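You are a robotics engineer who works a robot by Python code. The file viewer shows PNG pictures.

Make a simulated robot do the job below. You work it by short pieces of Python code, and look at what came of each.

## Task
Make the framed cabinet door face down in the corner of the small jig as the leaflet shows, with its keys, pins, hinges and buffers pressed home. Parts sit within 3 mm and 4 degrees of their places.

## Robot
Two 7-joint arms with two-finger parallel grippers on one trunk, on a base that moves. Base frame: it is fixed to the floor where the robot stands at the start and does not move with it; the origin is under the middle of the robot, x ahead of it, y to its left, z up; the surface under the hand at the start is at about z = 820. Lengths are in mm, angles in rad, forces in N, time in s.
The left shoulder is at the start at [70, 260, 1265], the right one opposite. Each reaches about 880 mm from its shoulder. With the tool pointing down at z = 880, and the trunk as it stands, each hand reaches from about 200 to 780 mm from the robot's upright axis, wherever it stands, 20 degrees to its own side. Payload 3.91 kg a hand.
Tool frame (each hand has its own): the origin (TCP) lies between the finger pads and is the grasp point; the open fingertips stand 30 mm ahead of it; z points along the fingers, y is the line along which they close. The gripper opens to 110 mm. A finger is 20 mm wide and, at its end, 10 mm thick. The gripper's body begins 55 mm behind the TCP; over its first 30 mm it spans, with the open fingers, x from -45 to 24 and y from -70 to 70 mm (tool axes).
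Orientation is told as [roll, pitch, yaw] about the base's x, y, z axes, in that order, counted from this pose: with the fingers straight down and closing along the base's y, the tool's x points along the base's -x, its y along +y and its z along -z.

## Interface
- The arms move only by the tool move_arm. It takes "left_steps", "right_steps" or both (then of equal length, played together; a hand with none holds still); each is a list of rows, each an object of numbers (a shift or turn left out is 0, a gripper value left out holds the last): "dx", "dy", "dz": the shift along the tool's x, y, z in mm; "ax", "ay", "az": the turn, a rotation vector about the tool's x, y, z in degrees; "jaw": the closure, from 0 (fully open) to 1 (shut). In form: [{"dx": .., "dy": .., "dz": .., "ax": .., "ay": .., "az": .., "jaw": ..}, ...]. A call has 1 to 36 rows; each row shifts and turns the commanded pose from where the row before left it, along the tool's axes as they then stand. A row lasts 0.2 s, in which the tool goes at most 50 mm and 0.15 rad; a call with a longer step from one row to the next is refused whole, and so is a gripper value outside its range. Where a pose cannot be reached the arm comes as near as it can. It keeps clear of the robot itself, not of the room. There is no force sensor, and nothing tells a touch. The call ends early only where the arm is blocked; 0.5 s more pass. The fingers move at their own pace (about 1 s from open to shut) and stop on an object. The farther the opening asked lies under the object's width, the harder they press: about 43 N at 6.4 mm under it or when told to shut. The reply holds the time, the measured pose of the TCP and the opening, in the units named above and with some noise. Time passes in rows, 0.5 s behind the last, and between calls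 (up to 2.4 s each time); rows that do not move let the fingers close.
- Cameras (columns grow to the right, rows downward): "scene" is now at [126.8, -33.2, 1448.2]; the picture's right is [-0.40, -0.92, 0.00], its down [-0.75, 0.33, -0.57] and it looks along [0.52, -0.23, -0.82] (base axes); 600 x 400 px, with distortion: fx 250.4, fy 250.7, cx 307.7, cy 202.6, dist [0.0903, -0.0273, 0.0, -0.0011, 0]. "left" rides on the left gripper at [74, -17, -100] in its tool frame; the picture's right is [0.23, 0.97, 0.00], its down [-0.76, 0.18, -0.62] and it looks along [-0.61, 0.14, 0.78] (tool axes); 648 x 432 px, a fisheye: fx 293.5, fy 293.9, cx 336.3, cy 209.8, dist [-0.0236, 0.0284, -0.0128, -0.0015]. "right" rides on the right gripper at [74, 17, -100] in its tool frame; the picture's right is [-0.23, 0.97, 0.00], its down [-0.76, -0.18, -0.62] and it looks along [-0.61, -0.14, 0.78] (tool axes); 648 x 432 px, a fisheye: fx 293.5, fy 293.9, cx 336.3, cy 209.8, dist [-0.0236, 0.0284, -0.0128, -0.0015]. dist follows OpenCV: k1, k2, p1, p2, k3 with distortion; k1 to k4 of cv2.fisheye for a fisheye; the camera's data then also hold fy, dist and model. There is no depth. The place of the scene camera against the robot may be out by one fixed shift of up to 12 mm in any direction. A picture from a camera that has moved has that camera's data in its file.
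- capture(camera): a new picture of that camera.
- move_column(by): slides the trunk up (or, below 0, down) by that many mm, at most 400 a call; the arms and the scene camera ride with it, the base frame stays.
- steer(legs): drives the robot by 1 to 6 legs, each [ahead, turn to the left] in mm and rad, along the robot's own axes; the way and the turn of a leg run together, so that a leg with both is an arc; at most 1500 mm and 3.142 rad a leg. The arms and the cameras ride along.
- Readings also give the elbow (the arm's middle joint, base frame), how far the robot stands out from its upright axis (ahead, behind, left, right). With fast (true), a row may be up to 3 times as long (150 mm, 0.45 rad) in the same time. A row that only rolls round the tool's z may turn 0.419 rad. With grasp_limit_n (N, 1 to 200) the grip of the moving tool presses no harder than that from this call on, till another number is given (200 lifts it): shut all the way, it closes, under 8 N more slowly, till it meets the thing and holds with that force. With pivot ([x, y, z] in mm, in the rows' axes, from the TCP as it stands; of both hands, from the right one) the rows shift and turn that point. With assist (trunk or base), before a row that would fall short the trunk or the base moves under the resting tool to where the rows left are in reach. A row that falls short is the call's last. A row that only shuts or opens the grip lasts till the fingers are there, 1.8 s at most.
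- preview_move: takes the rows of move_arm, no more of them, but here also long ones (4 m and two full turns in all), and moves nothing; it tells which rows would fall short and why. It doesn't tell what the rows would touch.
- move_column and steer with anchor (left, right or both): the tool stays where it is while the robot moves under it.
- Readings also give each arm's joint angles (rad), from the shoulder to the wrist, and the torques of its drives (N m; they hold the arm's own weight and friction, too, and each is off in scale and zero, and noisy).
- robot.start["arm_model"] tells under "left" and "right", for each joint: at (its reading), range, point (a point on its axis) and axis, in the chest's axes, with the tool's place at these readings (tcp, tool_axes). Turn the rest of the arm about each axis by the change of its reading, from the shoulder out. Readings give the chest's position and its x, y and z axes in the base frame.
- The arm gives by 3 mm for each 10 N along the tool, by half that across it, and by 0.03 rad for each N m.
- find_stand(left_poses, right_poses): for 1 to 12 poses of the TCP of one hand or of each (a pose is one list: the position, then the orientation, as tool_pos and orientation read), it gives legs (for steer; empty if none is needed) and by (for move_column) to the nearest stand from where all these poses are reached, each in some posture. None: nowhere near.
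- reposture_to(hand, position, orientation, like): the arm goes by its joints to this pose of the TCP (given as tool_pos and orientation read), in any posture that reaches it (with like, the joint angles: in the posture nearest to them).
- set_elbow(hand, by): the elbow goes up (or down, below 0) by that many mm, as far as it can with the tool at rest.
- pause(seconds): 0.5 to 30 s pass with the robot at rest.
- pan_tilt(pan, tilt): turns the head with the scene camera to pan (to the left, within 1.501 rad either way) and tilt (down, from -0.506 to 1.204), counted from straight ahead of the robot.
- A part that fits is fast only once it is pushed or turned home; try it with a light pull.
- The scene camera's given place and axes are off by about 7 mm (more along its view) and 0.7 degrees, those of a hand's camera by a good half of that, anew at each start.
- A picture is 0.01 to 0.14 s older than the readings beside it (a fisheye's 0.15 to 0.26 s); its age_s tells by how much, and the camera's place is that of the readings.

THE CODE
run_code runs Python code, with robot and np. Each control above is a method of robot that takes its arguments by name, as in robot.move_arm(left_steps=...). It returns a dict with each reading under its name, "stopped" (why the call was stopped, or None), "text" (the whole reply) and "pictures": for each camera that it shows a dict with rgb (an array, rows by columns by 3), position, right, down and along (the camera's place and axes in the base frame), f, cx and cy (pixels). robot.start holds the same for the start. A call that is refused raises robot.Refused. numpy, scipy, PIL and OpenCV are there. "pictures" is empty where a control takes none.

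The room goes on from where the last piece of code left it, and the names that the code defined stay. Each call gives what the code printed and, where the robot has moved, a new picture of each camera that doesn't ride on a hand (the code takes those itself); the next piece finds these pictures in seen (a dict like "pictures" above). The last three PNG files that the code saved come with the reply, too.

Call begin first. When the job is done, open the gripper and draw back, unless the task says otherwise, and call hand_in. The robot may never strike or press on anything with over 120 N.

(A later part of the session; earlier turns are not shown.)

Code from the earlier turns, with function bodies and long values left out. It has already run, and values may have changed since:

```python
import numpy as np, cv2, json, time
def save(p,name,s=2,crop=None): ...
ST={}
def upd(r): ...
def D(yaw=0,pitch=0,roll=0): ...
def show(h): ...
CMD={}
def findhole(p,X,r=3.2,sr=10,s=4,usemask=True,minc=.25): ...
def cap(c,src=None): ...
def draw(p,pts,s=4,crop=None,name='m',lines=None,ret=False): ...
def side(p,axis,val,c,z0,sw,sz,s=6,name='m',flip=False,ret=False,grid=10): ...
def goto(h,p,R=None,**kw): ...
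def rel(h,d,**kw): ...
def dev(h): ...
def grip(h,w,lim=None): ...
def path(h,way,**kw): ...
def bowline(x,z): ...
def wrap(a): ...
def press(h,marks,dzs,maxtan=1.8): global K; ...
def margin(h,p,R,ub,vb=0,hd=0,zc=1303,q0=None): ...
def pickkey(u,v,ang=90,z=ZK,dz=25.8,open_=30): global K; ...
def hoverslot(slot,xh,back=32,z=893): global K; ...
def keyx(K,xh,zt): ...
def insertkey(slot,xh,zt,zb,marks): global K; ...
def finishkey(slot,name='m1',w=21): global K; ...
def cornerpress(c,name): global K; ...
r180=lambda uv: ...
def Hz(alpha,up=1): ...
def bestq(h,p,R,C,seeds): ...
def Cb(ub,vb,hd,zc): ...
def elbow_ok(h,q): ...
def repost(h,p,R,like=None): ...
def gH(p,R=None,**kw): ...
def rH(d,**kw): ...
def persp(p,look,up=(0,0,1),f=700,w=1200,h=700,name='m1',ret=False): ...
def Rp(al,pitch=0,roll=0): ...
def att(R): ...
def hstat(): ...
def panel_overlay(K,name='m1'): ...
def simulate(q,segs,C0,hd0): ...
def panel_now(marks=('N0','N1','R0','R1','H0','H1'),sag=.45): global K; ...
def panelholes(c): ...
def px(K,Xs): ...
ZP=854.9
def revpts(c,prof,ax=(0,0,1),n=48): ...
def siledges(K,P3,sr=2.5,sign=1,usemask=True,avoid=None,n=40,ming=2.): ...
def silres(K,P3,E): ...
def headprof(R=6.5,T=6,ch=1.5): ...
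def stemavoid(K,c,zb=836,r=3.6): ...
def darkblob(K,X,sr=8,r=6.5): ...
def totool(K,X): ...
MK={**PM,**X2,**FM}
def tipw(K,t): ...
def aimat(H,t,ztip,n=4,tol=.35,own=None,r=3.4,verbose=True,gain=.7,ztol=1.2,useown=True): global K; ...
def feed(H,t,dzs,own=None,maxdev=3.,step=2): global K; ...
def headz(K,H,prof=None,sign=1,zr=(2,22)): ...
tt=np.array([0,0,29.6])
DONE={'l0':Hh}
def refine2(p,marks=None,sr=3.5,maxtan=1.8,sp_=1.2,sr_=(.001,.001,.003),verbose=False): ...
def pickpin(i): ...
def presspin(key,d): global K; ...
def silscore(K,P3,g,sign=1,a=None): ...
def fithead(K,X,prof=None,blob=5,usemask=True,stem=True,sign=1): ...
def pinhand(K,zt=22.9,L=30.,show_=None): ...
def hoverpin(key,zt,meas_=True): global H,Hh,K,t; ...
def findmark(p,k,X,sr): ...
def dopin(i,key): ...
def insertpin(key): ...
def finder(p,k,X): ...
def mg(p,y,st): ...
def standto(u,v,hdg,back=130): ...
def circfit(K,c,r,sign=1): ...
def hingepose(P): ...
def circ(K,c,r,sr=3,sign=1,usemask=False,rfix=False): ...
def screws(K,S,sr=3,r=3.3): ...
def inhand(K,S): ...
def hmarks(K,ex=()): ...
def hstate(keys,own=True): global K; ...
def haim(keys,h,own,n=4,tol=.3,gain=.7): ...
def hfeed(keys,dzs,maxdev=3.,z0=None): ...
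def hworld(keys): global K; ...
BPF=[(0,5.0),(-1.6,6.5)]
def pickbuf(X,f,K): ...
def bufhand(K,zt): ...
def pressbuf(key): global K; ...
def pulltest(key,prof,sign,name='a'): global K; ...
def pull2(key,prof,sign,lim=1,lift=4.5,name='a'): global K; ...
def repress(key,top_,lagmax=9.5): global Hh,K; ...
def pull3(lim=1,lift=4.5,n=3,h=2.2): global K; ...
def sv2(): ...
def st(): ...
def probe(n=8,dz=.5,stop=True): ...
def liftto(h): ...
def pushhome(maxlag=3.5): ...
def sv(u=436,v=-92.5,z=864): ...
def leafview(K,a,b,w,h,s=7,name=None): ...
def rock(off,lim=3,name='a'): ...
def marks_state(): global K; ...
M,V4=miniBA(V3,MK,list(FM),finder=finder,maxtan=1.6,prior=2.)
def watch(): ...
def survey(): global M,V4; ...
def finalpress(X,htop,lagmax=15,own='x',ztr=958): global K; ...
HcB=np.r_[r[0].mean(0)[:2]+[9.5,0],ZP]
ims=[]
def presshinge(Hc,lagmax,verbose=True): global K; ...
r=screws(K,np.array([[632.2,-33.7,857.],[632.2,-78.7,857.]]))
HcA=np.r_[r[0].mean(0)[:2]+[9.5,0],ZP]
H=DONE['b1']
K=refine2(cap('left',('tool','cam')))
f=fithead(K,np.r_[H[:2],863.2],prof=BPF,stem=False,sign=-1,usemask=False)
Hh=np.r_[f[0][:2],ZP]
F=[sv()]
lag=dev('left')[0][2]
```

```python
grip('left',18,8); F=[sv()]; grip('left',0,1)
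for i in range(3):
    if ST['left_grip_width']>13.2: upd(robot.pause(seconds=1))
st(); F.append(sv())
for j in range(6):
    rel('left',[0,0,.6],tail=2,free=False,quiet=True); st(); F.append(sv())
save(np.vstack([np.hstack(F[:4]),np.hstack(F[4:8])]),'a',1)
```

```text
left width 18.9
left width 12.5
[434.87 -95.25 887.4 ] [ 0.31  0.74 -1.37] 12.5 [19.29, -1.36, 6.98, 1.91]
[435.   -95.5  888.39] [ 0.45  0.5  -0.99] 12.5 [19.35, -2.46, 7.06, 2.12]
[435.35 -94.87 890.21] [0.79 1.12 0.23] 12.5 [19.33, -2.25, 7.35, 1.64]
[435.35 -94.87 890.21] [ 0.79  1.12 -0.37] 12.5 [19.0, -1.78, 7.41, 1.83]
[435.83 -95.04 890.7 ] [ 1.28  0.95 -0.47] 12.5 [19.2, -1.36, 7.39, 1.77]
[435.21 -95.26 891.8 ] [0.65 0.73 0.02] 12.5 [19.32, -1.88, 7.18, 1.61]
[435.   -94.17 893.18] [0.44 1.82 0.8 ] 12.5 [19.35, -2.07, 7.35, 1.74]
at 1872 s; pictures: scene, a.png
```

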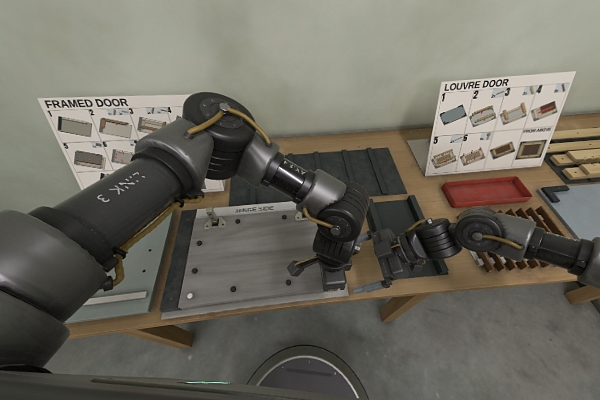

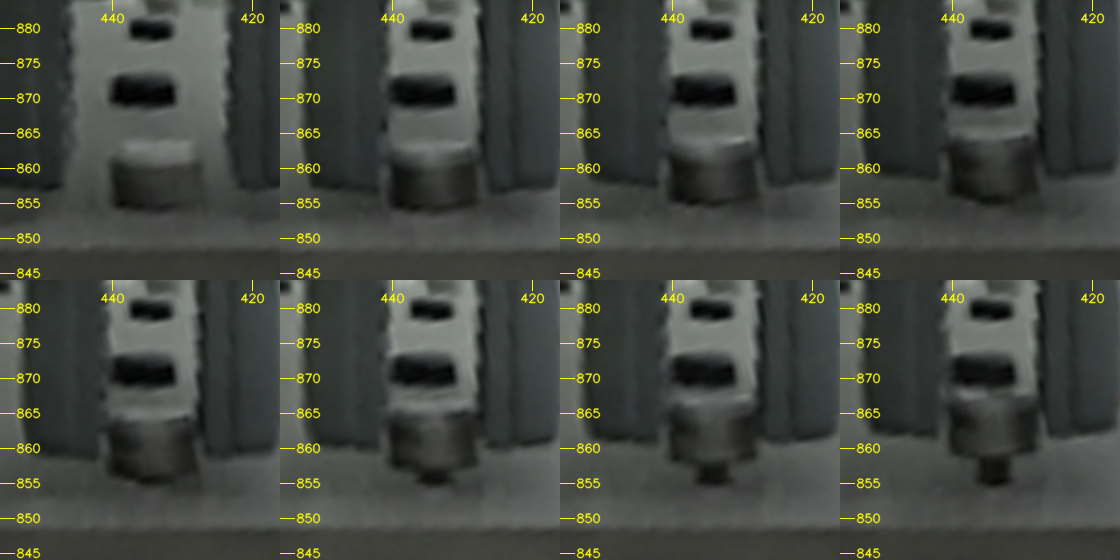

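```python
rel('left',[0,0,-3.4],tail=2,free=False,quiet=True,step=1.5); st(); grip('left',32,20)
rel('left',[0,0,24],tail=1,free=False,quiet=True,step=10)
path('right',[((451,-190,950),D(-270,-45),15),((380,-330,1010),D(-230))],quiet=True)
ims=[]
for pan,tilt in [(-.75,.8),(-1.25,.6),(1.1,.7)]:
    r=robot.pan_tilt(pan=pan,tilt=tilt); upd(r); ims.append(robot.capture(camera='scene')['pictures']['scene']['rgb'])
upd(robot.pan_tilt(pan=.1,tilt=.95))
save(ims[0],'a',2.5); save(ims[1],'b',2); save(ims[2],'c',2)
```

```text
[434.82 -94.73 888.75] [ 0.26  1.26 -0.22] 12.5 [19.8, -1.75, 7.65, 2.41]
left width 31.6
at 1885 s; pictures: scene, a.png, b.png, c.png
```

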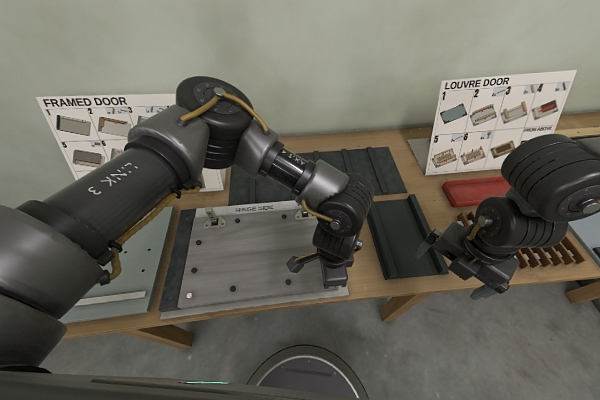

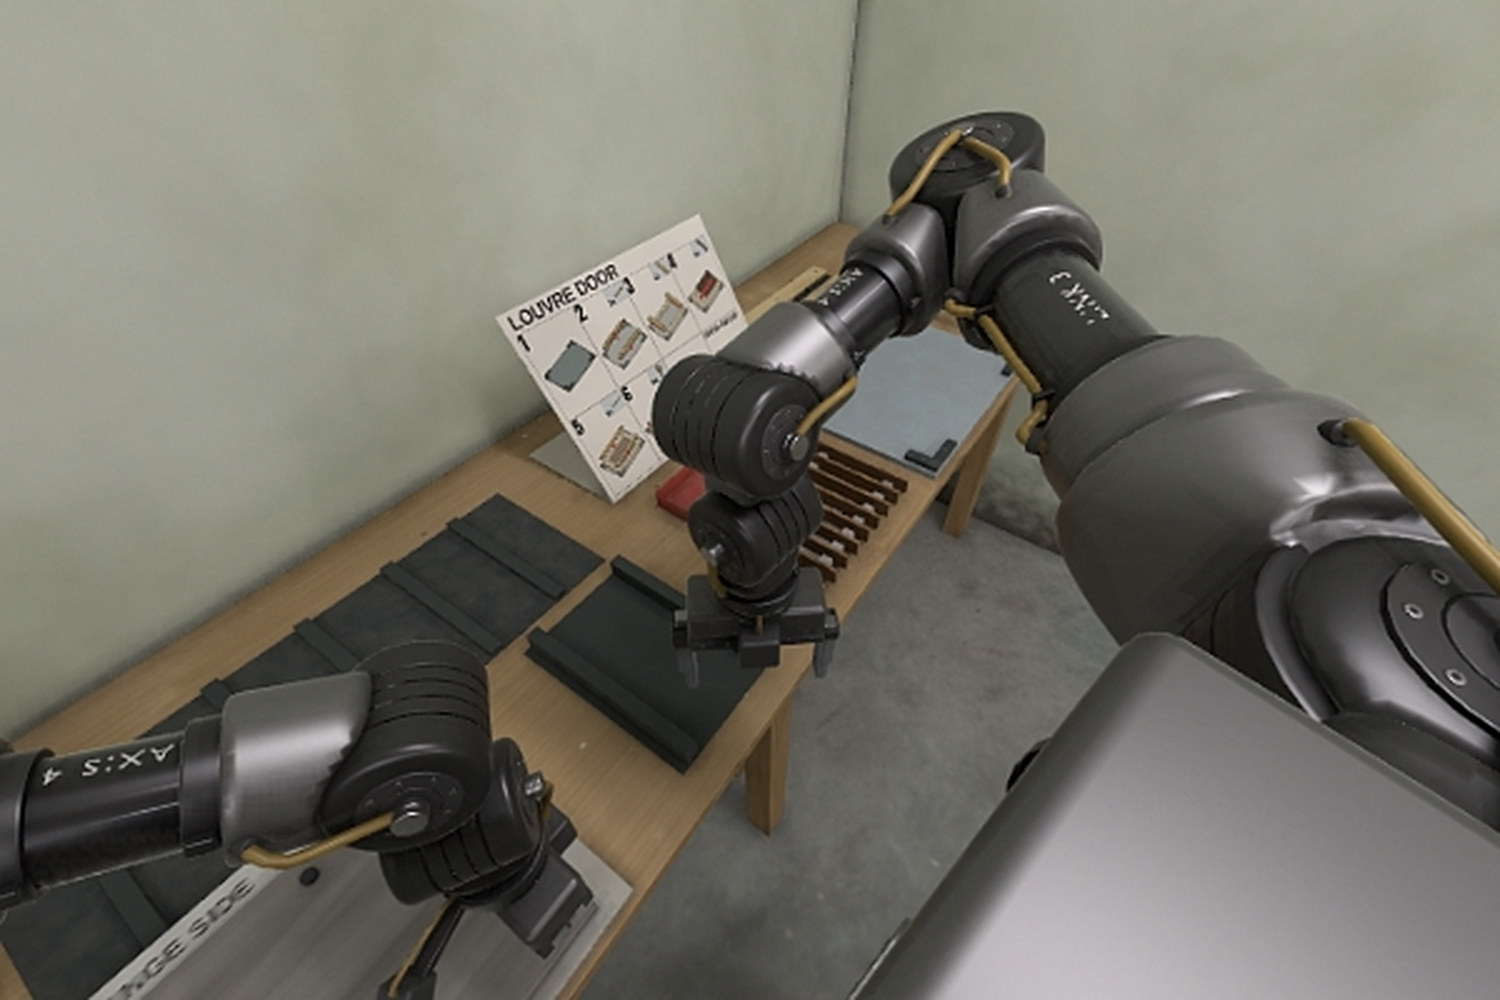

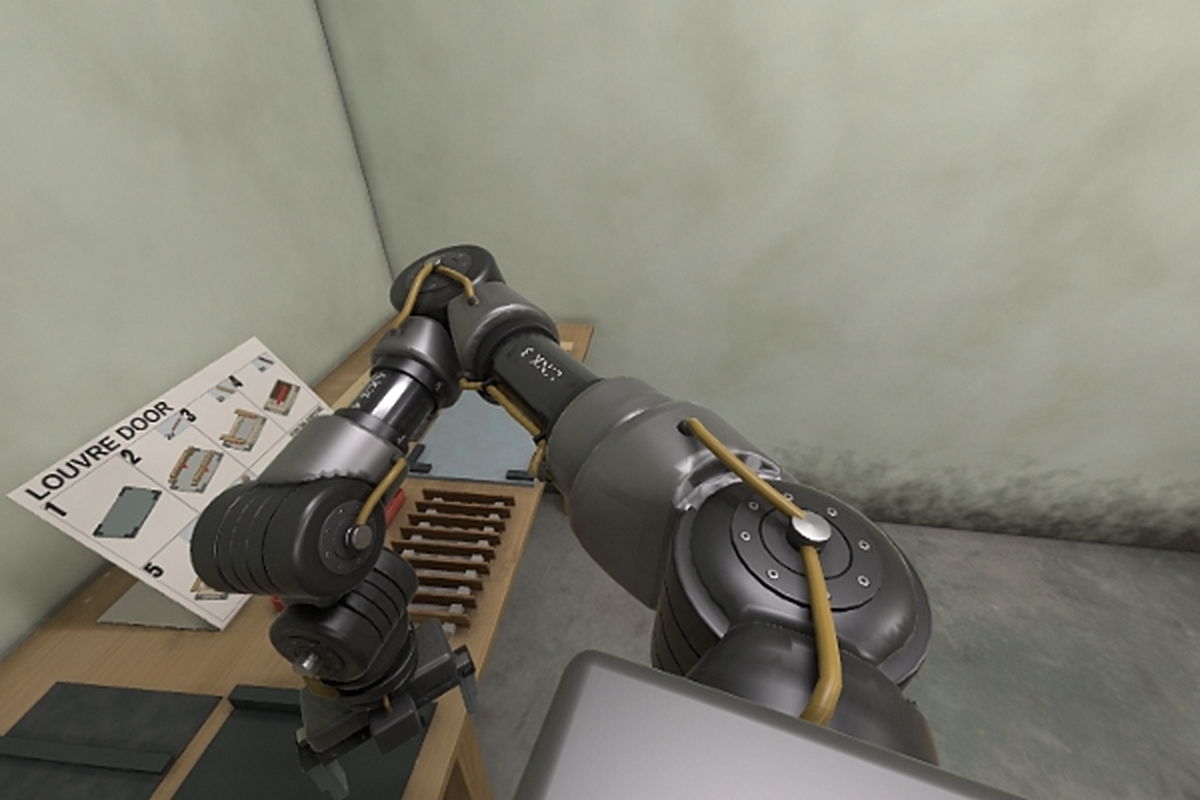

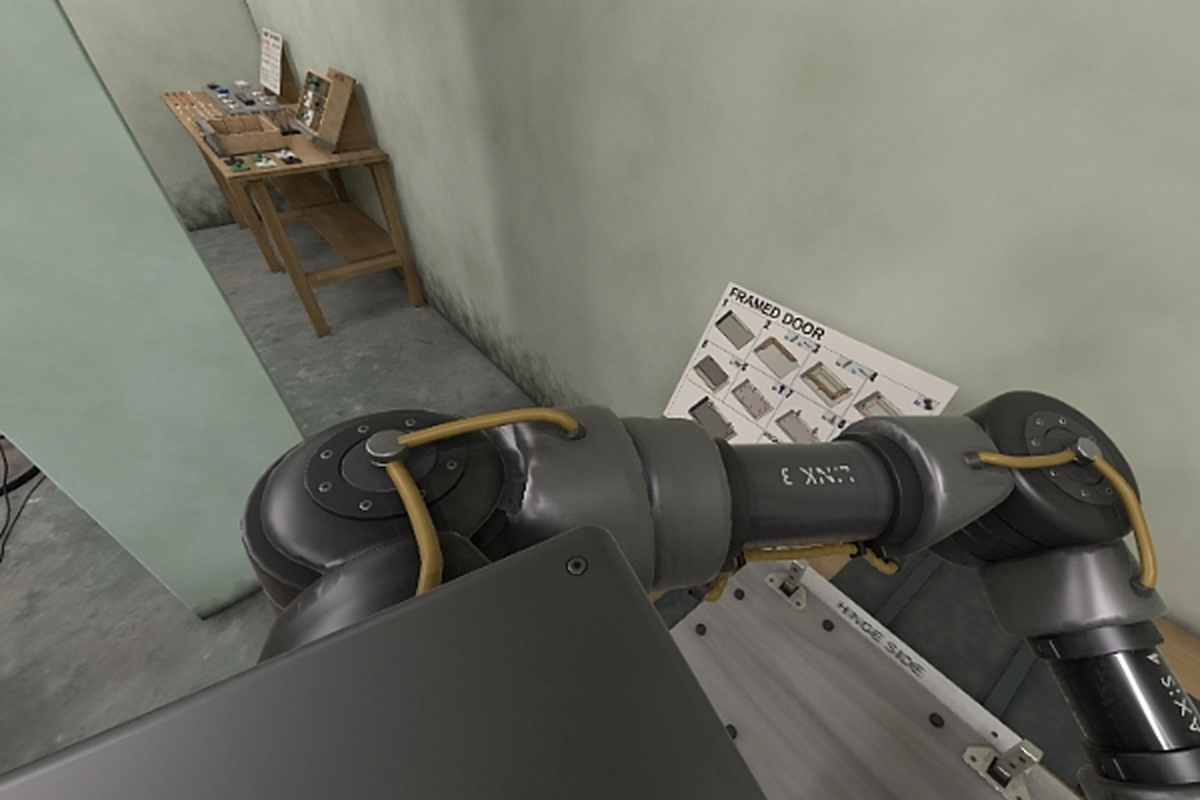

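```python
def pickfrom(X,ztop,zt=23.2):
    # buffer whose head top is near (X, ztop); hand is above it, open 32
    global K
    K=cap('left',('tool','cam')); f=fithead(K,np.r_[X[:2],ztop],prof=BPF,stem=False,sign=-1,usemask=False); e=totool(K,f[0]); print('hover',e.round(2),f[1:])
    assert np.hypot(*e[:2])<4.5
    rel('left',K['T'][1]@np.array([e[0],e[1]-.1,e[2]-zt]),step=8,tail=2,free=False,quiet=True)
    for it in range(4):
        K0=cap('left',('tool','cam')); f=fithead(K0,f[0],prof=BPF,usemask=False,blob=2.5,stem=False,sign=-1); e=totool(K0,f[0]); print('low',e.round(2),f[1:])
        if abs(e[0])<1 and abs(e[1]-.1)<.5 and abs(e[2]-zt)<.8 or it==3: break
        rel('left',.7*K0['T'][1]@np.array([e[0],e[1]-.1,e[2]-zt]),step=8,tail=2,free=False,quiet=True)
    grip('left',0,20); assert 11<ST['left_grip_width']<14.5
    K1=cap('left',('tool','cam')); z=K1['T'][0][2]-ztop
    p=CMD['left'][0]; path('left',[((p[0],p[1],p[2]+14),D(-180),4),((p[0],p[1],922),D(-180),20)],tail=1,quiet=True)
    return z
H=Hh.copy(); B1=H.copy()
path('left',[((H[0],H[1],925),D(-90),15),((H[0],H[1],925),D(-180)),((H[0],H[1],907),D(-180),10)],tail=2,quiet=True); grip('left',32,20)
zt=pickfrom(H,863.2); print(zt)
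goto('left',(520,130,930),D(-180),tail=2,quiet=True); K5=cap('left'); c=bufhand(K5,zt)
t=np.array([c[0]-.25,.2,zt+17.9])
T0=np.array([521.3,388.5,835.5])
path('left',[((T0[0],T0[1],925),D(-180)),((T0[0]-t[0],T0[1]+t[1],T0[2]+t[2]+16),D(-180),15)],tail=2,quiet=True)
K=cap('left',('tool','cam')); f=findhole(K,T0,r=3.5,sr=4,usemask=False); print(f,tipw(K,t))
save(np.hstack([draw(K5,[],6,(295,115,365,195),None,ret=True),draw(K,[f[1],tipw(K,t)],6,(295,115,365,195),None,ret=True)]),'a',1)
```

```text
left width 31.6
hover [-2.21  3.28 43.91] (40, np.float64(0.19654786893140383))
low [-0.61 -0.12 23.19] (37, np.float64(0.3928418128030677))
left width 12.0
23.757209135599396
rim [-0.86  0.16 31.76] 19 0.13
(array([331.06640235, 146.74338985]), array([521.72072474, 387.08031586, 835.50000328]), np.float32(3.8681624)) [523.0307538  388.31418566 852.28281765]
at 1899 s; pictures: scene, a.png
```

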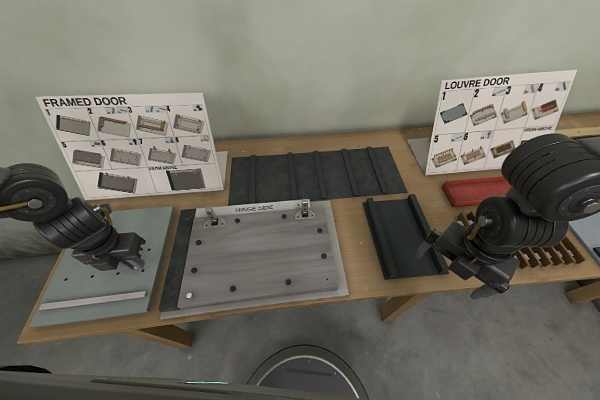

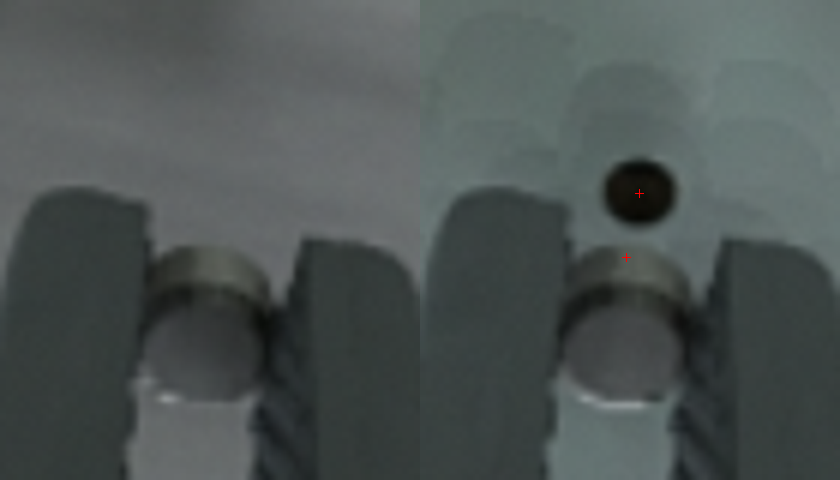

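```python
T0=f[1].copy(); e=T0-tipw(K,t)
rel('left',[e[0],e[1],-4],tail=2,free=False,quiet=True,step=4)
K=cap('left',('tool','cam')); f=findhole(K,T0,r=3.8,sr=3,usemask=False); e=f[1]-tipw(K,t); print(e,f[2])
rel('left',[e[0]*.5,e[1]*.7,e[2]+2],tail=1,free=False,quiet=True,step=4)
for dz in (3,3,3,2,1.5):
    rel('left',[0,0,-dz],tail=2,free=False,quiet=True,step=2); k=cap('left',('tool','cam')); d=835.5-tipw(k,t)[2]; print(round(d,2),dev('left')[0])
    if dev('left')[0][2]>2: break
assert d>7
grip('left',32,20); rel('left',[0,0,22],tail=2,free=False,quiet=True,step=10)
K=cap('left',('tool','cam')); f=fithead(K,np.r_[T0[:2],843.5],prof=BPF,stem=False,sign=-1,usemask=False); print(f); PARK=f[0]; a=draw(K,[],5,(270,100,390,220),None,ret=True)
H=DONE['b0']; p=CMD['left'][0]
path('left',[((p[0],p[1],920),D(-180),20),((H[0]+10,H[1],918),D(-180)),((H[0],H[1],907),D(-180),10)],tail=2,quiet=True)
zt=pickfrom(H,863.0); print(zt)
goto('left',(520,130,930),D(-180),tail=2,quiet=True); K5=cap('left'); c=bufhand(K5,zt)
save(np.hstack([a,draw(K5,[],5,(270,100,390,220),None,ret=True)]),'a',1)
```

```text
[  0.31487495  -0.6558796  -12.39105313] 3.8943205
0.68 [1.01 0.56 0.48]
3.95 [1.6  1.33 0.2 ]
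6.63 [0.36 0.64 0.52]
8.32 [ 0.55 -0.05  0.84]
10.13 [ 1.63 -0.09  0.53]
left width 31.6
(array([522.02918371, 387.52060876, 843.5       ]), 37, np.float64(0.24406232392158378))
hover [-2.02  3.38 45.38] (38, np.float64(0.2913911085809898))
low [-0.34  0.02 21.95] (37, np.float64(0.38079230631048544))
low [-0.54 -0.16 22.5 ] (32, np.float64(0.2000835852032452))
left width 11.7
22.188810219267225
rim [-0.17  0.15 30.19] 19 0.1
at 1916 s; pictures: scene, a.png
```

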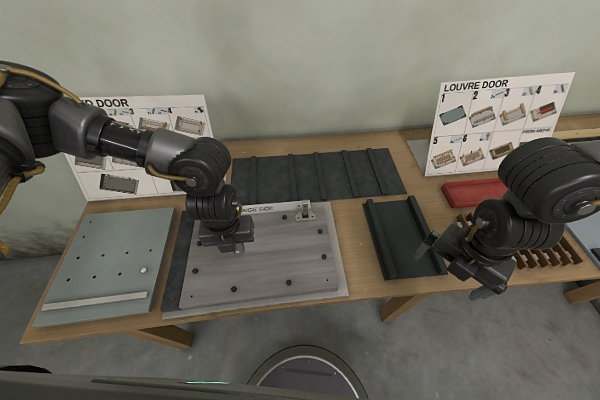

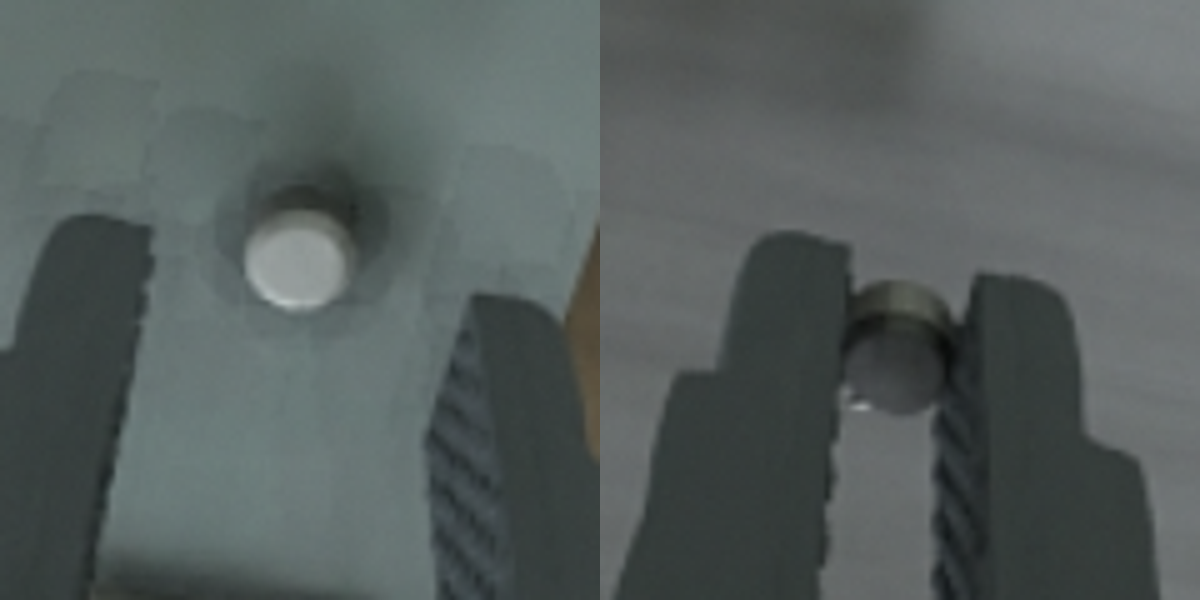

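```python
def startbuf(H,t):
    global Hh
    q=H+np.array([-t[0],t[1],0])
    path('left',[((q[0],q[1],918),D(-180)),((q[0],q[1],ZP+t[2]+16),D(-180),15)],tail=2,quiet=True)
    e,Hh=aimat(H,t,ZP+16,own='x',tol=.4,n=4,r=2.8); assert np.hypot(*e[:2])<1.2
    rel('left',[e[0]*.5,e[1]*.5,-13+e[2]*.5],free=False,quiet=True,tail=2,step=5)
    aimat(Hh,t,ZP+3,own='x',useown=False,tol=.4,n=5,gain=.6)
    ok=feed(Hh,t,[0,2,2,1.5,1.5,1.2],own='x',maxdev=2.6); return ZP-tipw(K,t)[2]
t=np.array([c[0]-.25,.2,zt+17.9]); H=DONE['b1'].copy()
d=startbuf(H,t); print(d)
assert d>3.5
k0=cap('left'); grip('left',17,20); k1=cap('left'); grip('left',30,20); rel('left',[0,0,14],free=False,quiet=True,tail=2,step=10)
K=refine2(cap('left',('tool','cam'))); print(headz(K,Hh,BPF,sign=-1))
save(np.hstack([draw(k,[],6,(295,115,365,195),None,ret=True) for k in (k0,k1,K)]),'a',1)
```

```text
marks 2 tip [434.13 -91.48 872.7 ] own [ 0.39 -0.64] 2.85 err [ 0.65 -1.57 -1.8 ]
 marks 2 tip [435.58 -91.13 869.86] own [ 0.35 -0.58] 2.75 err [-0.84 -1.85  1.04]
 marks 2 tip [435.39 -92.89 869.91] own [ 0.41 -0.69] 2.8 err [-0.59 -0.2   0.99]
 marks 2 tip [435.32 -93.2  869.84] own [ 0.38 -0.66] 2.76 err [-0.55  0.14  1.06]
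 marks 2 tip [434.53 -93.15 869.69] own [ 0.53 -0.78] 2.86 err [ 0.4  -0.03  1.21]
 marks 2 tip [436.35 -93.77 857.32] own None None err [-1.42  0.58  0.58]
 marks 2 tip [435.39 -93.95 857.2 ] own None None err [-0.46  0.76  0.7 ]
 marks 2 tip [434.59 -92.94 856.98] own None None err [ 0.33 -0.24  0.92]
 marks 2 tip [434.43 -92.98 856.9 ] own None None err [ 0.49 -0.21  1.  ]
 marks 2 tip [434.47 -92.99 856.9 ] own None None err [ 0.45 -0.2   1.  ]
 marks 2 tip [435.58 -93.28 856.72] own None None err [-0.66  0.09  1.18]
 down 0 depth -1.83 off [ 0.67 -0.09] lag 0.0 2 [19.42, -1.57, 7.83, 1.81, 0.06, 0.03] 11.7
 down 2 depth 0.27 off [0.94 0.73] lag -0.1 2 [19.31, -1.61, 7.21, 1.65, 0.0, 0.06] 11.7
 down 2 depth 1.39 off [-0.01  0.71] lag 0.78 2 [19.2, -1.88, 7.84, 1.53, 0.04, 0.12] 11.7
 down 1.5 depth 2.78 off [0.03 0.34] lag 0.89 2 [19.66, -2.05, 7.47, 1.67, 0.01, 0.04] 11.7
 down 1.5 depth 4.39 off [-0.01  0.34] lag 0.78 2 [18.38, -1.53, 7.24, 1.78, -0.21, 0.09] 11.7
 down 1.2 depth 5.69 off [-0.04  0.41] lag 0.68 2 [19.27, -2.63, 7.73, 1.88, -0.15, 0.09] 11.7
5.6912261406762354
left width 16.5
left width 29.4
(array([433.72, -93.17, 861.76]), 40, np.float64(0.19))
at 1931 s; pictures: scene, a.png
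```

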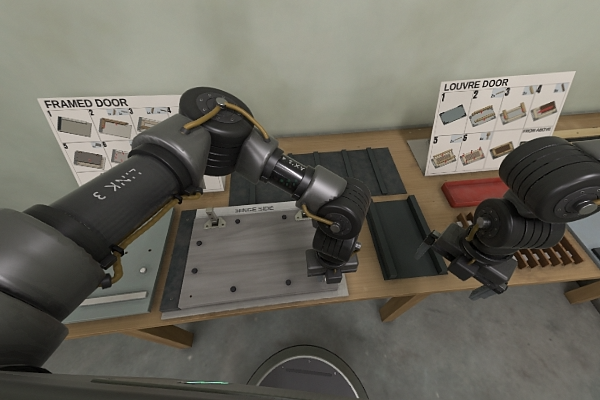

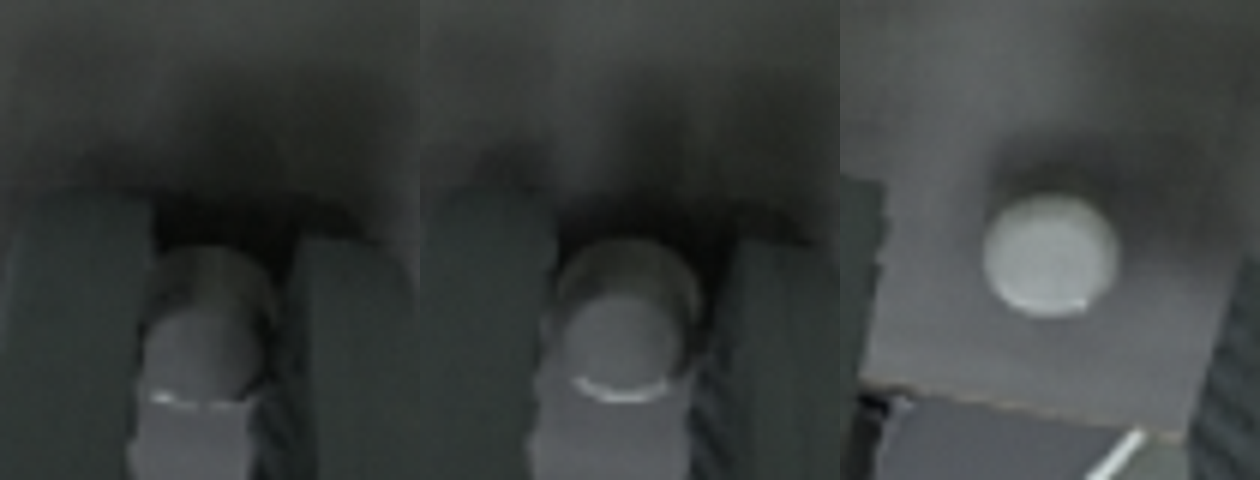

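```python
rel('left',[0,0,4],free=False,quiet=True,tail=1); grip('left',0,60)
aimat(Hh,tt,ZP+15,own='x',useown=False,tol=.8,n=3,ztol=1.2)
feed(Hh,tt,[0,1.5,1.5,1.5,1.5,1.5,1.5,2,2],own='x',maxdev=7,step=1.5)
```

```text
left width 0.1
 marks 2 tip [435.53 -92.18 877.2 ] own None None err [-0.61 -1.   -7.3 ]
 marks 2 tip [434.67 -93.2  870.91] own None None err [ 0.25  0.01 -1.01]
 down 0 depth -16.04 off [-0.25 -0.01] lag 0.0 2 [18.97, -1.33, 7.41, 1.58, 0.13, -0.08] 0.1
 down 1.5 depth -14.27 off [0.04 0.28] lag -0.27 2 [18.86, -2.33, 8.08, 2.1, 0.03, 0.11] 0.1
 down 1.5 depth -11.95 off [-0.04  0.12] lag -1.09 2 [19.68, -1.37, 7.36, 1.71, 0.08, 0.14] 0.1
 down 1.5 depth -10.85 off [ 0.01 -0.12] lag -0.69 2 [18.77, -2.18, 6.85, 1.75, -0.04, 0.07] 0.1
 down 1.5 depth -9.71 off [ 0.02 -0.27] lag -0.33 2 [19.17, -1.85, 7.64, 2.12, 0.04, 0.06] 0.1
 down 1.5 depth -8.43 off [-0.16 -0.54] lag -0.1 2 [18.61, -2.73, 7.52, 2.43, 0.09, 0.11] 0.1
 down 1.5 depth -8.5 off [-0.23 -0.55] lag 1.46 2 [18.09, -2.55, 6.75, 2.24, 0.2, 0.2] 0.1
 down 2 depth -8.43 off [-0.4 -0.7] lag 3.4 2 [17.07, -1.87, 5.48, 1.17, 0.26, 0.03] 0.1
 down 2 depth -8.27 off [-0.5  -0.87] lag 5.23 2 [15.46, -2.02, 5.28, 1.59, 0.43, 0.04] 0.1
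at 1939 s; pictures: scene
```

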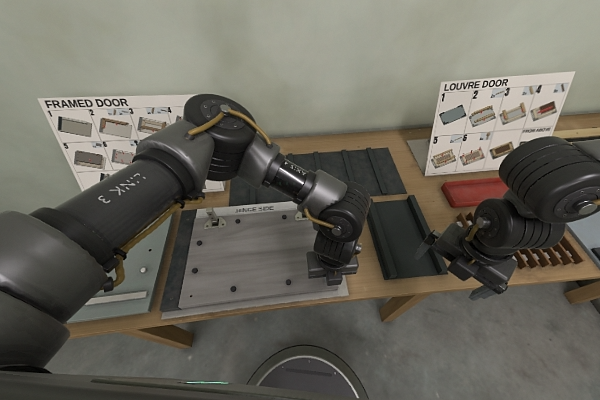

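```python
feed(Hh,tt,[0,4,4,3],own='x',maxdev=12,step=1.5); upd(robot.pause(seconds=1))
rel('left',[0,0,16+14],free=False,quiet=True,tail=1,step=4); grip('left',32,20); DONE['b1']=Hh.copy()
p=CMD['left'][0]
path('left',[((p[0],p[1],925),D(-180),20),((520,150,930),D(-180)),((PARK[0],PARK[1],925),D(-180)),((PARK[0],PARK[1],888),D(-180),15)],tail=2,quiet=True)
zt=pickfrom(PARK,843.5,23.4); print(zt)
goto('left',(520,180,925),D(-180),tail=2,quiet=True); K5=cap('left'); c=bufhand(K5,zt)
draw(K5,[],5,(270,100,390,220),'a')
```

```text
down 0 depth -8.26 off [-0.51 -0.87] lag 0.0 2 [15.46, -2.02, 5.28, 1.59, 0.43, 0.04] 0.1
 down 4 depth -8.1 off [-0.71 -1.02] lag 3.84 2 [11.95, -2.45, 2.66, 0.58, 0.74, -0.05] 0.1
 down 4 depth -8.15 off [-0.62 -1.37] lag 7.89 2 [10.05, -0.53, 0.67, -0.28, 0.5, -0.32] 0.1
 down 3 depth -7.97 off [-0.69 -1.41] lag 10.71 2 [9.04, -0.36, -0.62, -1.01, 0.54, -0.43] 0.1
left width 32.2
hover [-1.63  1.29 45.65] (35, np.float64(0.15363823190483725))
low [ 1.09 -0.97 22.4 ] (34, np.float64(0.20343298099483167))
low [-0.29  0.16 23.38] (36, np.float64(0.38548397648081717))
left width 11.8
22.656748014685263
rim [ 0.37  0.16 30.66] 19 0.08
at 1958 s; pictures: scene, a.png
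```

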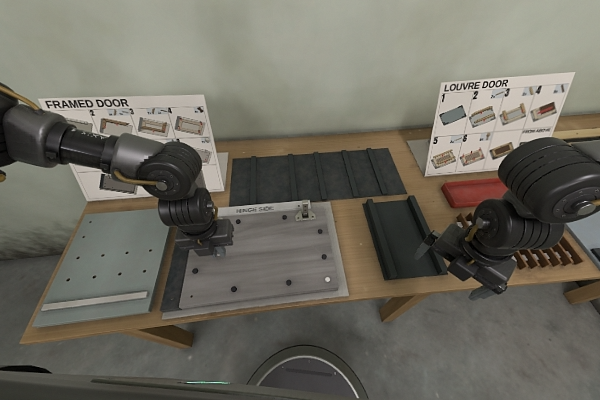

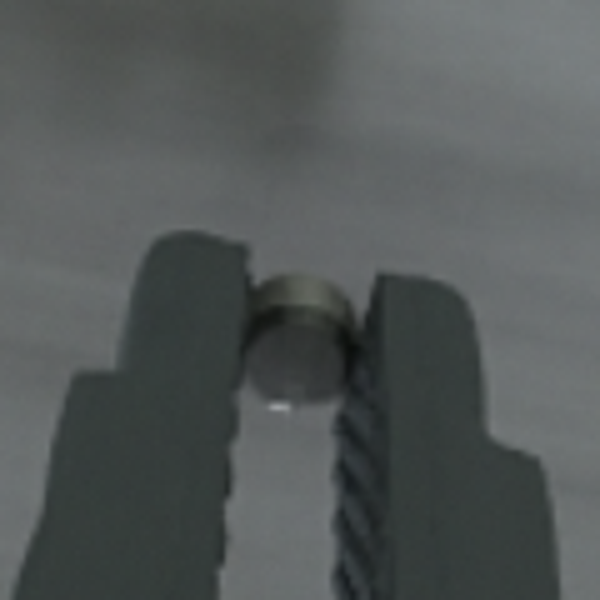

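```python
print(zt,c,DONE['b0'],ZP)
show('left') if False else None
print(CMD)
```

```text
22.656748014685263 [ 0.37220624  0.15889075 30.65674801] [434.16183374 251.05948486 854.90000997] 854.9
{'left': (array([520.09078313, 180.0383014 , 924.86850958]), array([[ 1.        , -0.00006105,  0.00003764],
       [-0.00006106, -1.        ,  0.00001973],
       [ 0.00003764, -0.00001973, -1.        ]])), 'right': (array([ 380.37890544, -330.20323238, 1010.02642842]), array([[ 0.64336578, -0.76555863,  0.0006698 ],
       [-0.76555867, -0.64336604, -0.00025609],
       [ 0.00062698, -0.00034801, -0.99999974]]))}
at 1958 s; pictures: none, as the robot has not moved
```

```python
t=np.array([c[0]-.25,.2,zt+17.9]); H=DONE['b0'].copy()
d=startbuf(H,t); print('depth',d)
from PIL import Image
Image.fromarray(K['rgb']).save('a.png')
```

```text
marks 3 tip [436.36 252.57 869.86] own [-0.14 -0.65] 2.75 err [-2.34 -2.15  1.04]
 marks 3 tip [434.47 251.36 869.4 ] own [-0.09 -0.66] 2.76 err [-0.4  -0.96  1.5 ]
 marks 3 tip [433.71 250.55 870.46] own [-0.13 -0.65] 2.74 err [ 0.33 -0.14  0.44]
 marks 2 tip [434.3  250.55 858.08] own None None err [-0.26 -0.14 -0.18]
 down 0 depth -3.15 off [0.26 0.12] lag 0.0 2 [14.84, 2.71, 5.62, 4.24, -0.07, 0.03] 11.8
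 down 2 depth -1.75 off [0.22 0.19] lag 0.6 2 [14.39, 2.57, 5.52, 3.86, 0.04, 0.08] 11.8
 down 2 depth 0.59 off [0.33 0.12] lag 0.26 2 [14.4, 2.11, 4.87, 4.3, 0.11, 0.05] 11.8
 down 1.5 depth 2.84 off [-1.34 -0.76] lag -0.49 1 [13.91, 1.65, 5.37, 4.14, 0.06, 0.06] 11.8
 down 1.5 depth 3.69 off [-1.11 -0.56] lag 0.16 1 [14.85, 2.82, 5.65, 4.14, 0.1, 0.05] 11.8
 down 1.2 depth 4.38 off [-0.35  0.12] lag 0.67 2 [14.13, 2.66, 5.32, 3.67, 0.06, -0.04] 11.8
depth 4.3792368488904
at 1965 s; pictures: scene, a.png
```

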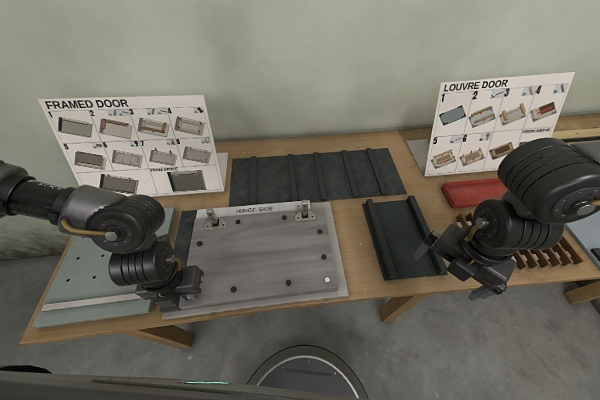

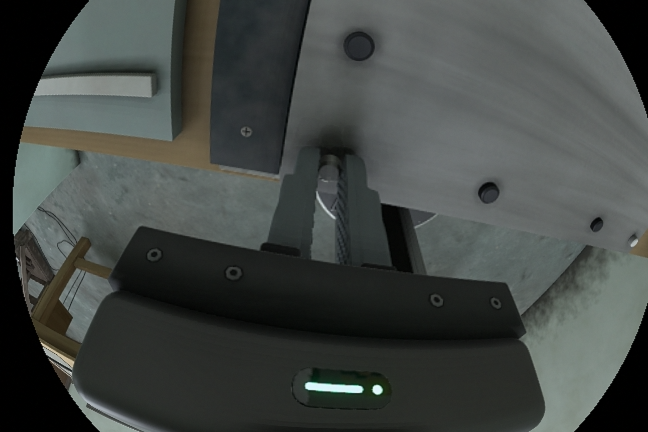

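```python
ok=feed(Hh,t,[0,2,2,1.5],own='x',maxdev=2.5); print(ok, K['T'][0])
Image.fromarray(K['rgb']).crop((230,80,430,230)).resize((1000,750),Image.BICUBIC).save('a.png')
```

```text
down 0 depth 4.38 off [-0.35  0.12] lag 0.0 2 [14.13, 2.66, 5.32, 3.67, 0.06, -0.04] 11.8
 down 2 depth 7.61 off [-0.87 -1.18] lag -1.23 1 [15.08, 2.66, 5.35, 4.4, 0.14, 0.07] 11.8
 down 2 depth 9.41 off [-0.95 -1.19] lag -1.03 1 [14.55, 3.1, 5.05, 3.97, 0.0, 0.07] 11.8
 down 1.5 depth 10.0 off [-0.23 -0.45] lag -0.13 2 [15.09, 2.35, 5.58, 4.31, 0.11, -0.06] 11.8
True [433.68481978 250.14234976 885.45188064]
at 1967 s; pictures: scene, a.png
```

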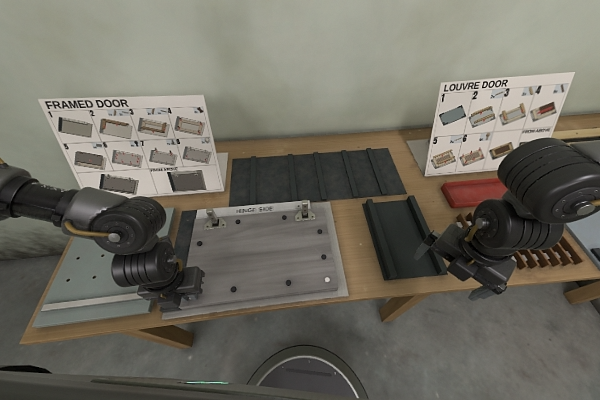

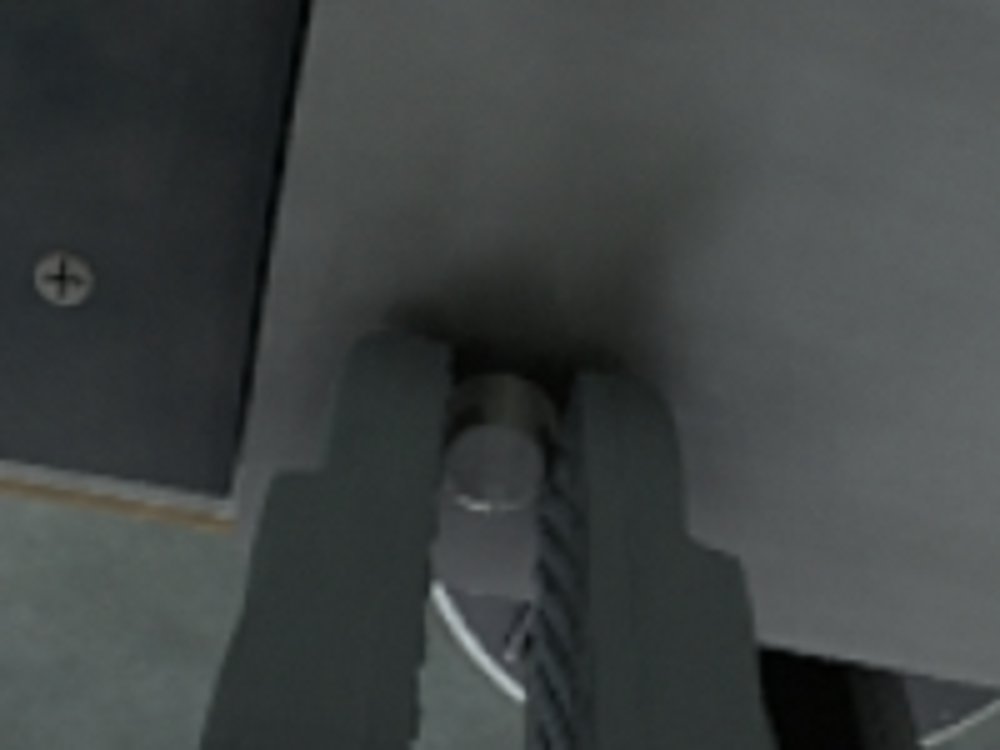

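```python
grip('left',30,20)
rel('left',[0,0,18],free=False,quiet=True,tail=2,step=8)
K=refine2(cap('left',('tool','cam')),{k:v for k,v in MK.items() if k!='x'})
Image.fromarray(K['rgb']).crop((230,60,430,210)).resize((1000,750),Image.BICUBIC).save('a.png')
grip('left',0,60)
e,_=aimat(Hh,tt,ZP+11,own='x',useown=False,tol=.8,n=3,ztol=1.5)
ok=feed(Hh,tt,[0,4,4,4,4,3],own='x',maxdev=15,step=1.5)
Image.fromarray(K['rgb']).crop((230,60,430,210)).resize((1000,750),Image.BICUBIC).save('b.png')
rel('left',[0,0,40],free=False,quiet=True,tail=2,step=8)
grip('left',60,60)
K=cap('left',('tool','cam'))
Image.fromarray(K['rgb']).save('c.png')
```

```text
left width 29.8
left width 0.2
 marks 3 tip [433.85 250.05 873.75] own None None err [ 0.18  0.37 -7.85]
 marks 2 tip [433.33 250.37 866.84] own None None err [ 0.7   0.04 -0.94]
 down 0 depth -11.96 off [-0.69 -0.03] lag 0.0 2 [14.56, 2.97, 5.53, 4.12, 0.01, 0.05] 0.2
 down 4 depth -8.69 off [-0.48 -0.31] lag 0.73 2 [14.67, 2.32, 5.18, 3.6, -0.02, 0.05] 0.2
 down 4 depth -7.35 off [-1.25 -0.81] lag 3.39 1 [12.68, 1.26, 3.95, 2.72, 0.21, 0.08] 0.2
 down 4 depth -7.5 off [-1.16 -0.79] lag 7.54 1 [10.42, 1.07, 3.21, 1.49, 0.47, 0.08] 0.2
 down 4 depth -7.99 off [-0.48 -0.41] lag 12.03 2 [7.75, 1.69, 1.85, 0.0, 0.46, 0.17] 0.2
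 down 3 depth -7.73 off [-0.48 -0.57] lag 14.77 2 [6.76, 1.03, 0.69, -1.45, 0.64, 0.17] 0.2
left width 60.5
at 1979 s; pictures: scene, a.png, b.png, c.png
```

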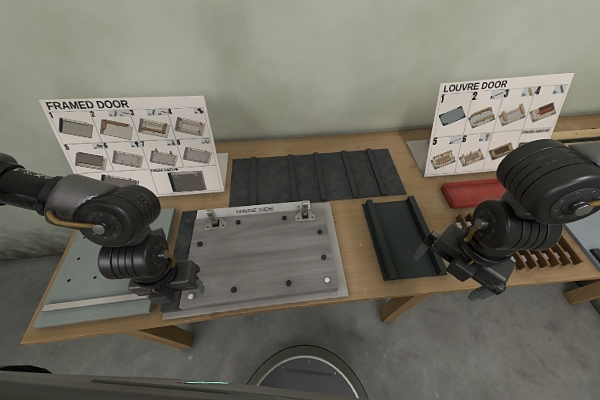

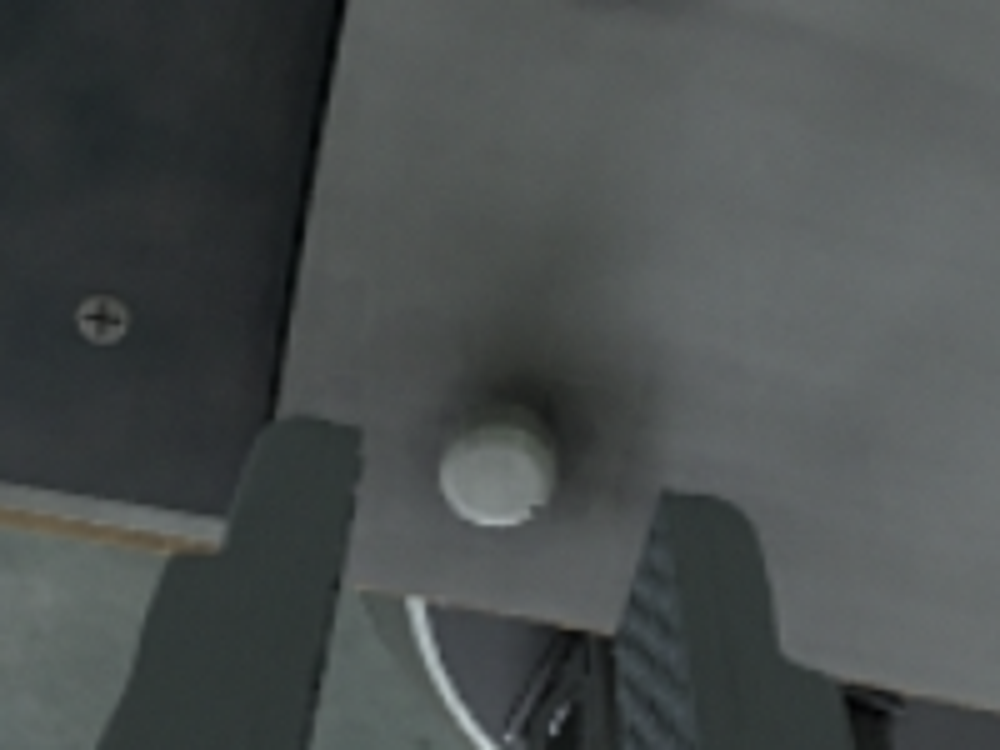

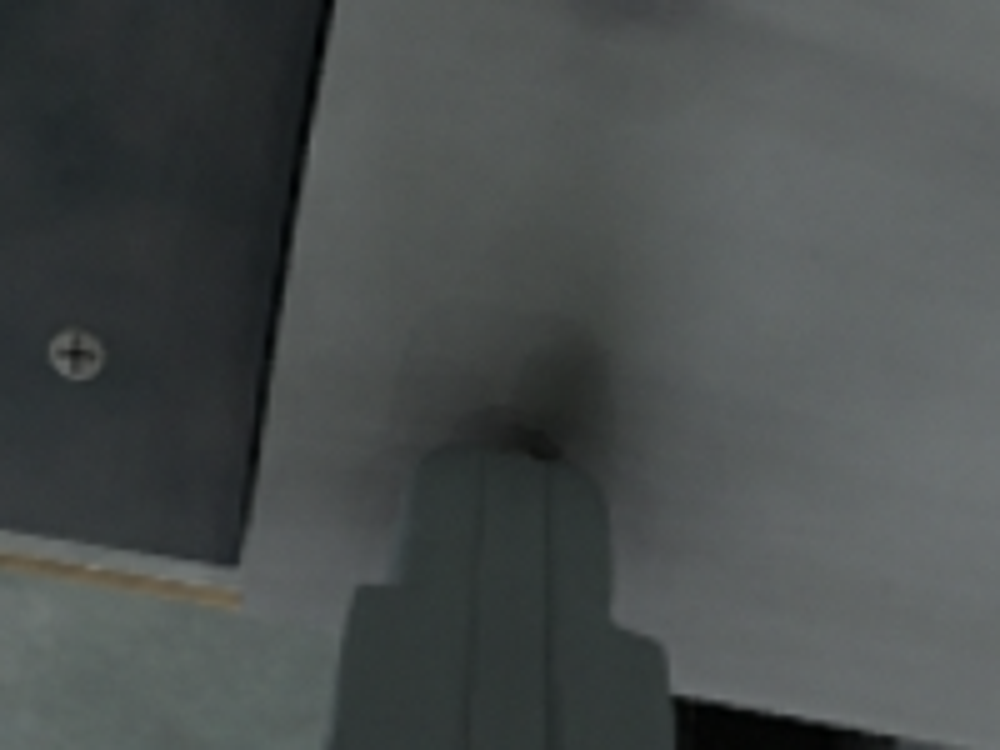

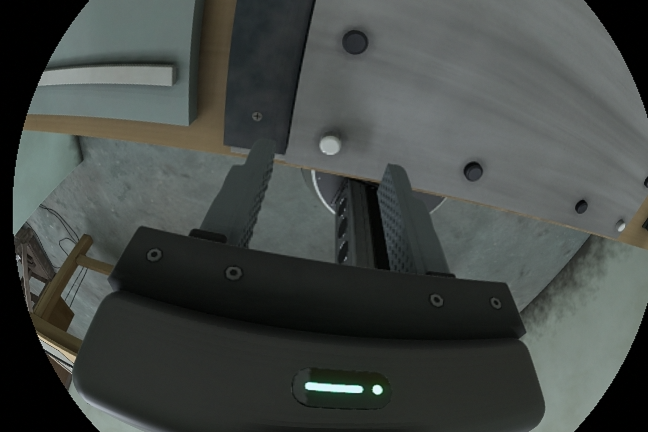

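```python
grip('left',110,60)
path('left',[((470,200,950),D(-180))],quiet=True)
survey()
print()
print(len(V4))
ims=[v['rgb'] for v in V4]
W=np.vstack([np.hstack(ims[0:2]),np.hstack(ims[2:4])]); Image.fromarray(W).save('a.png')
W=np.vstack([np.hstack(ims[4:6]),np.hstack(ims[6:8])]); Image.fromarray(W).save('b.png')
```

```text
left width 109.5
Pl0 [-0.49 -1.67] 861.83; Pn0 [-1.14 -1.8 ] 861.82; Ph1 [-0.07 -1.91] 862.01; Ph0 [-0.39 -2.03] 861.92; Pr0 [-0.24 -1.39] 862.3; Pn1 [-0.49 -1.42] 862.14; Pl1 [-0.78 -1.61] 861.56; Pr1 [-0.15 -1.24] 862.27; 
8
at 1991 s; pictures: scene, a.png, b.png
```

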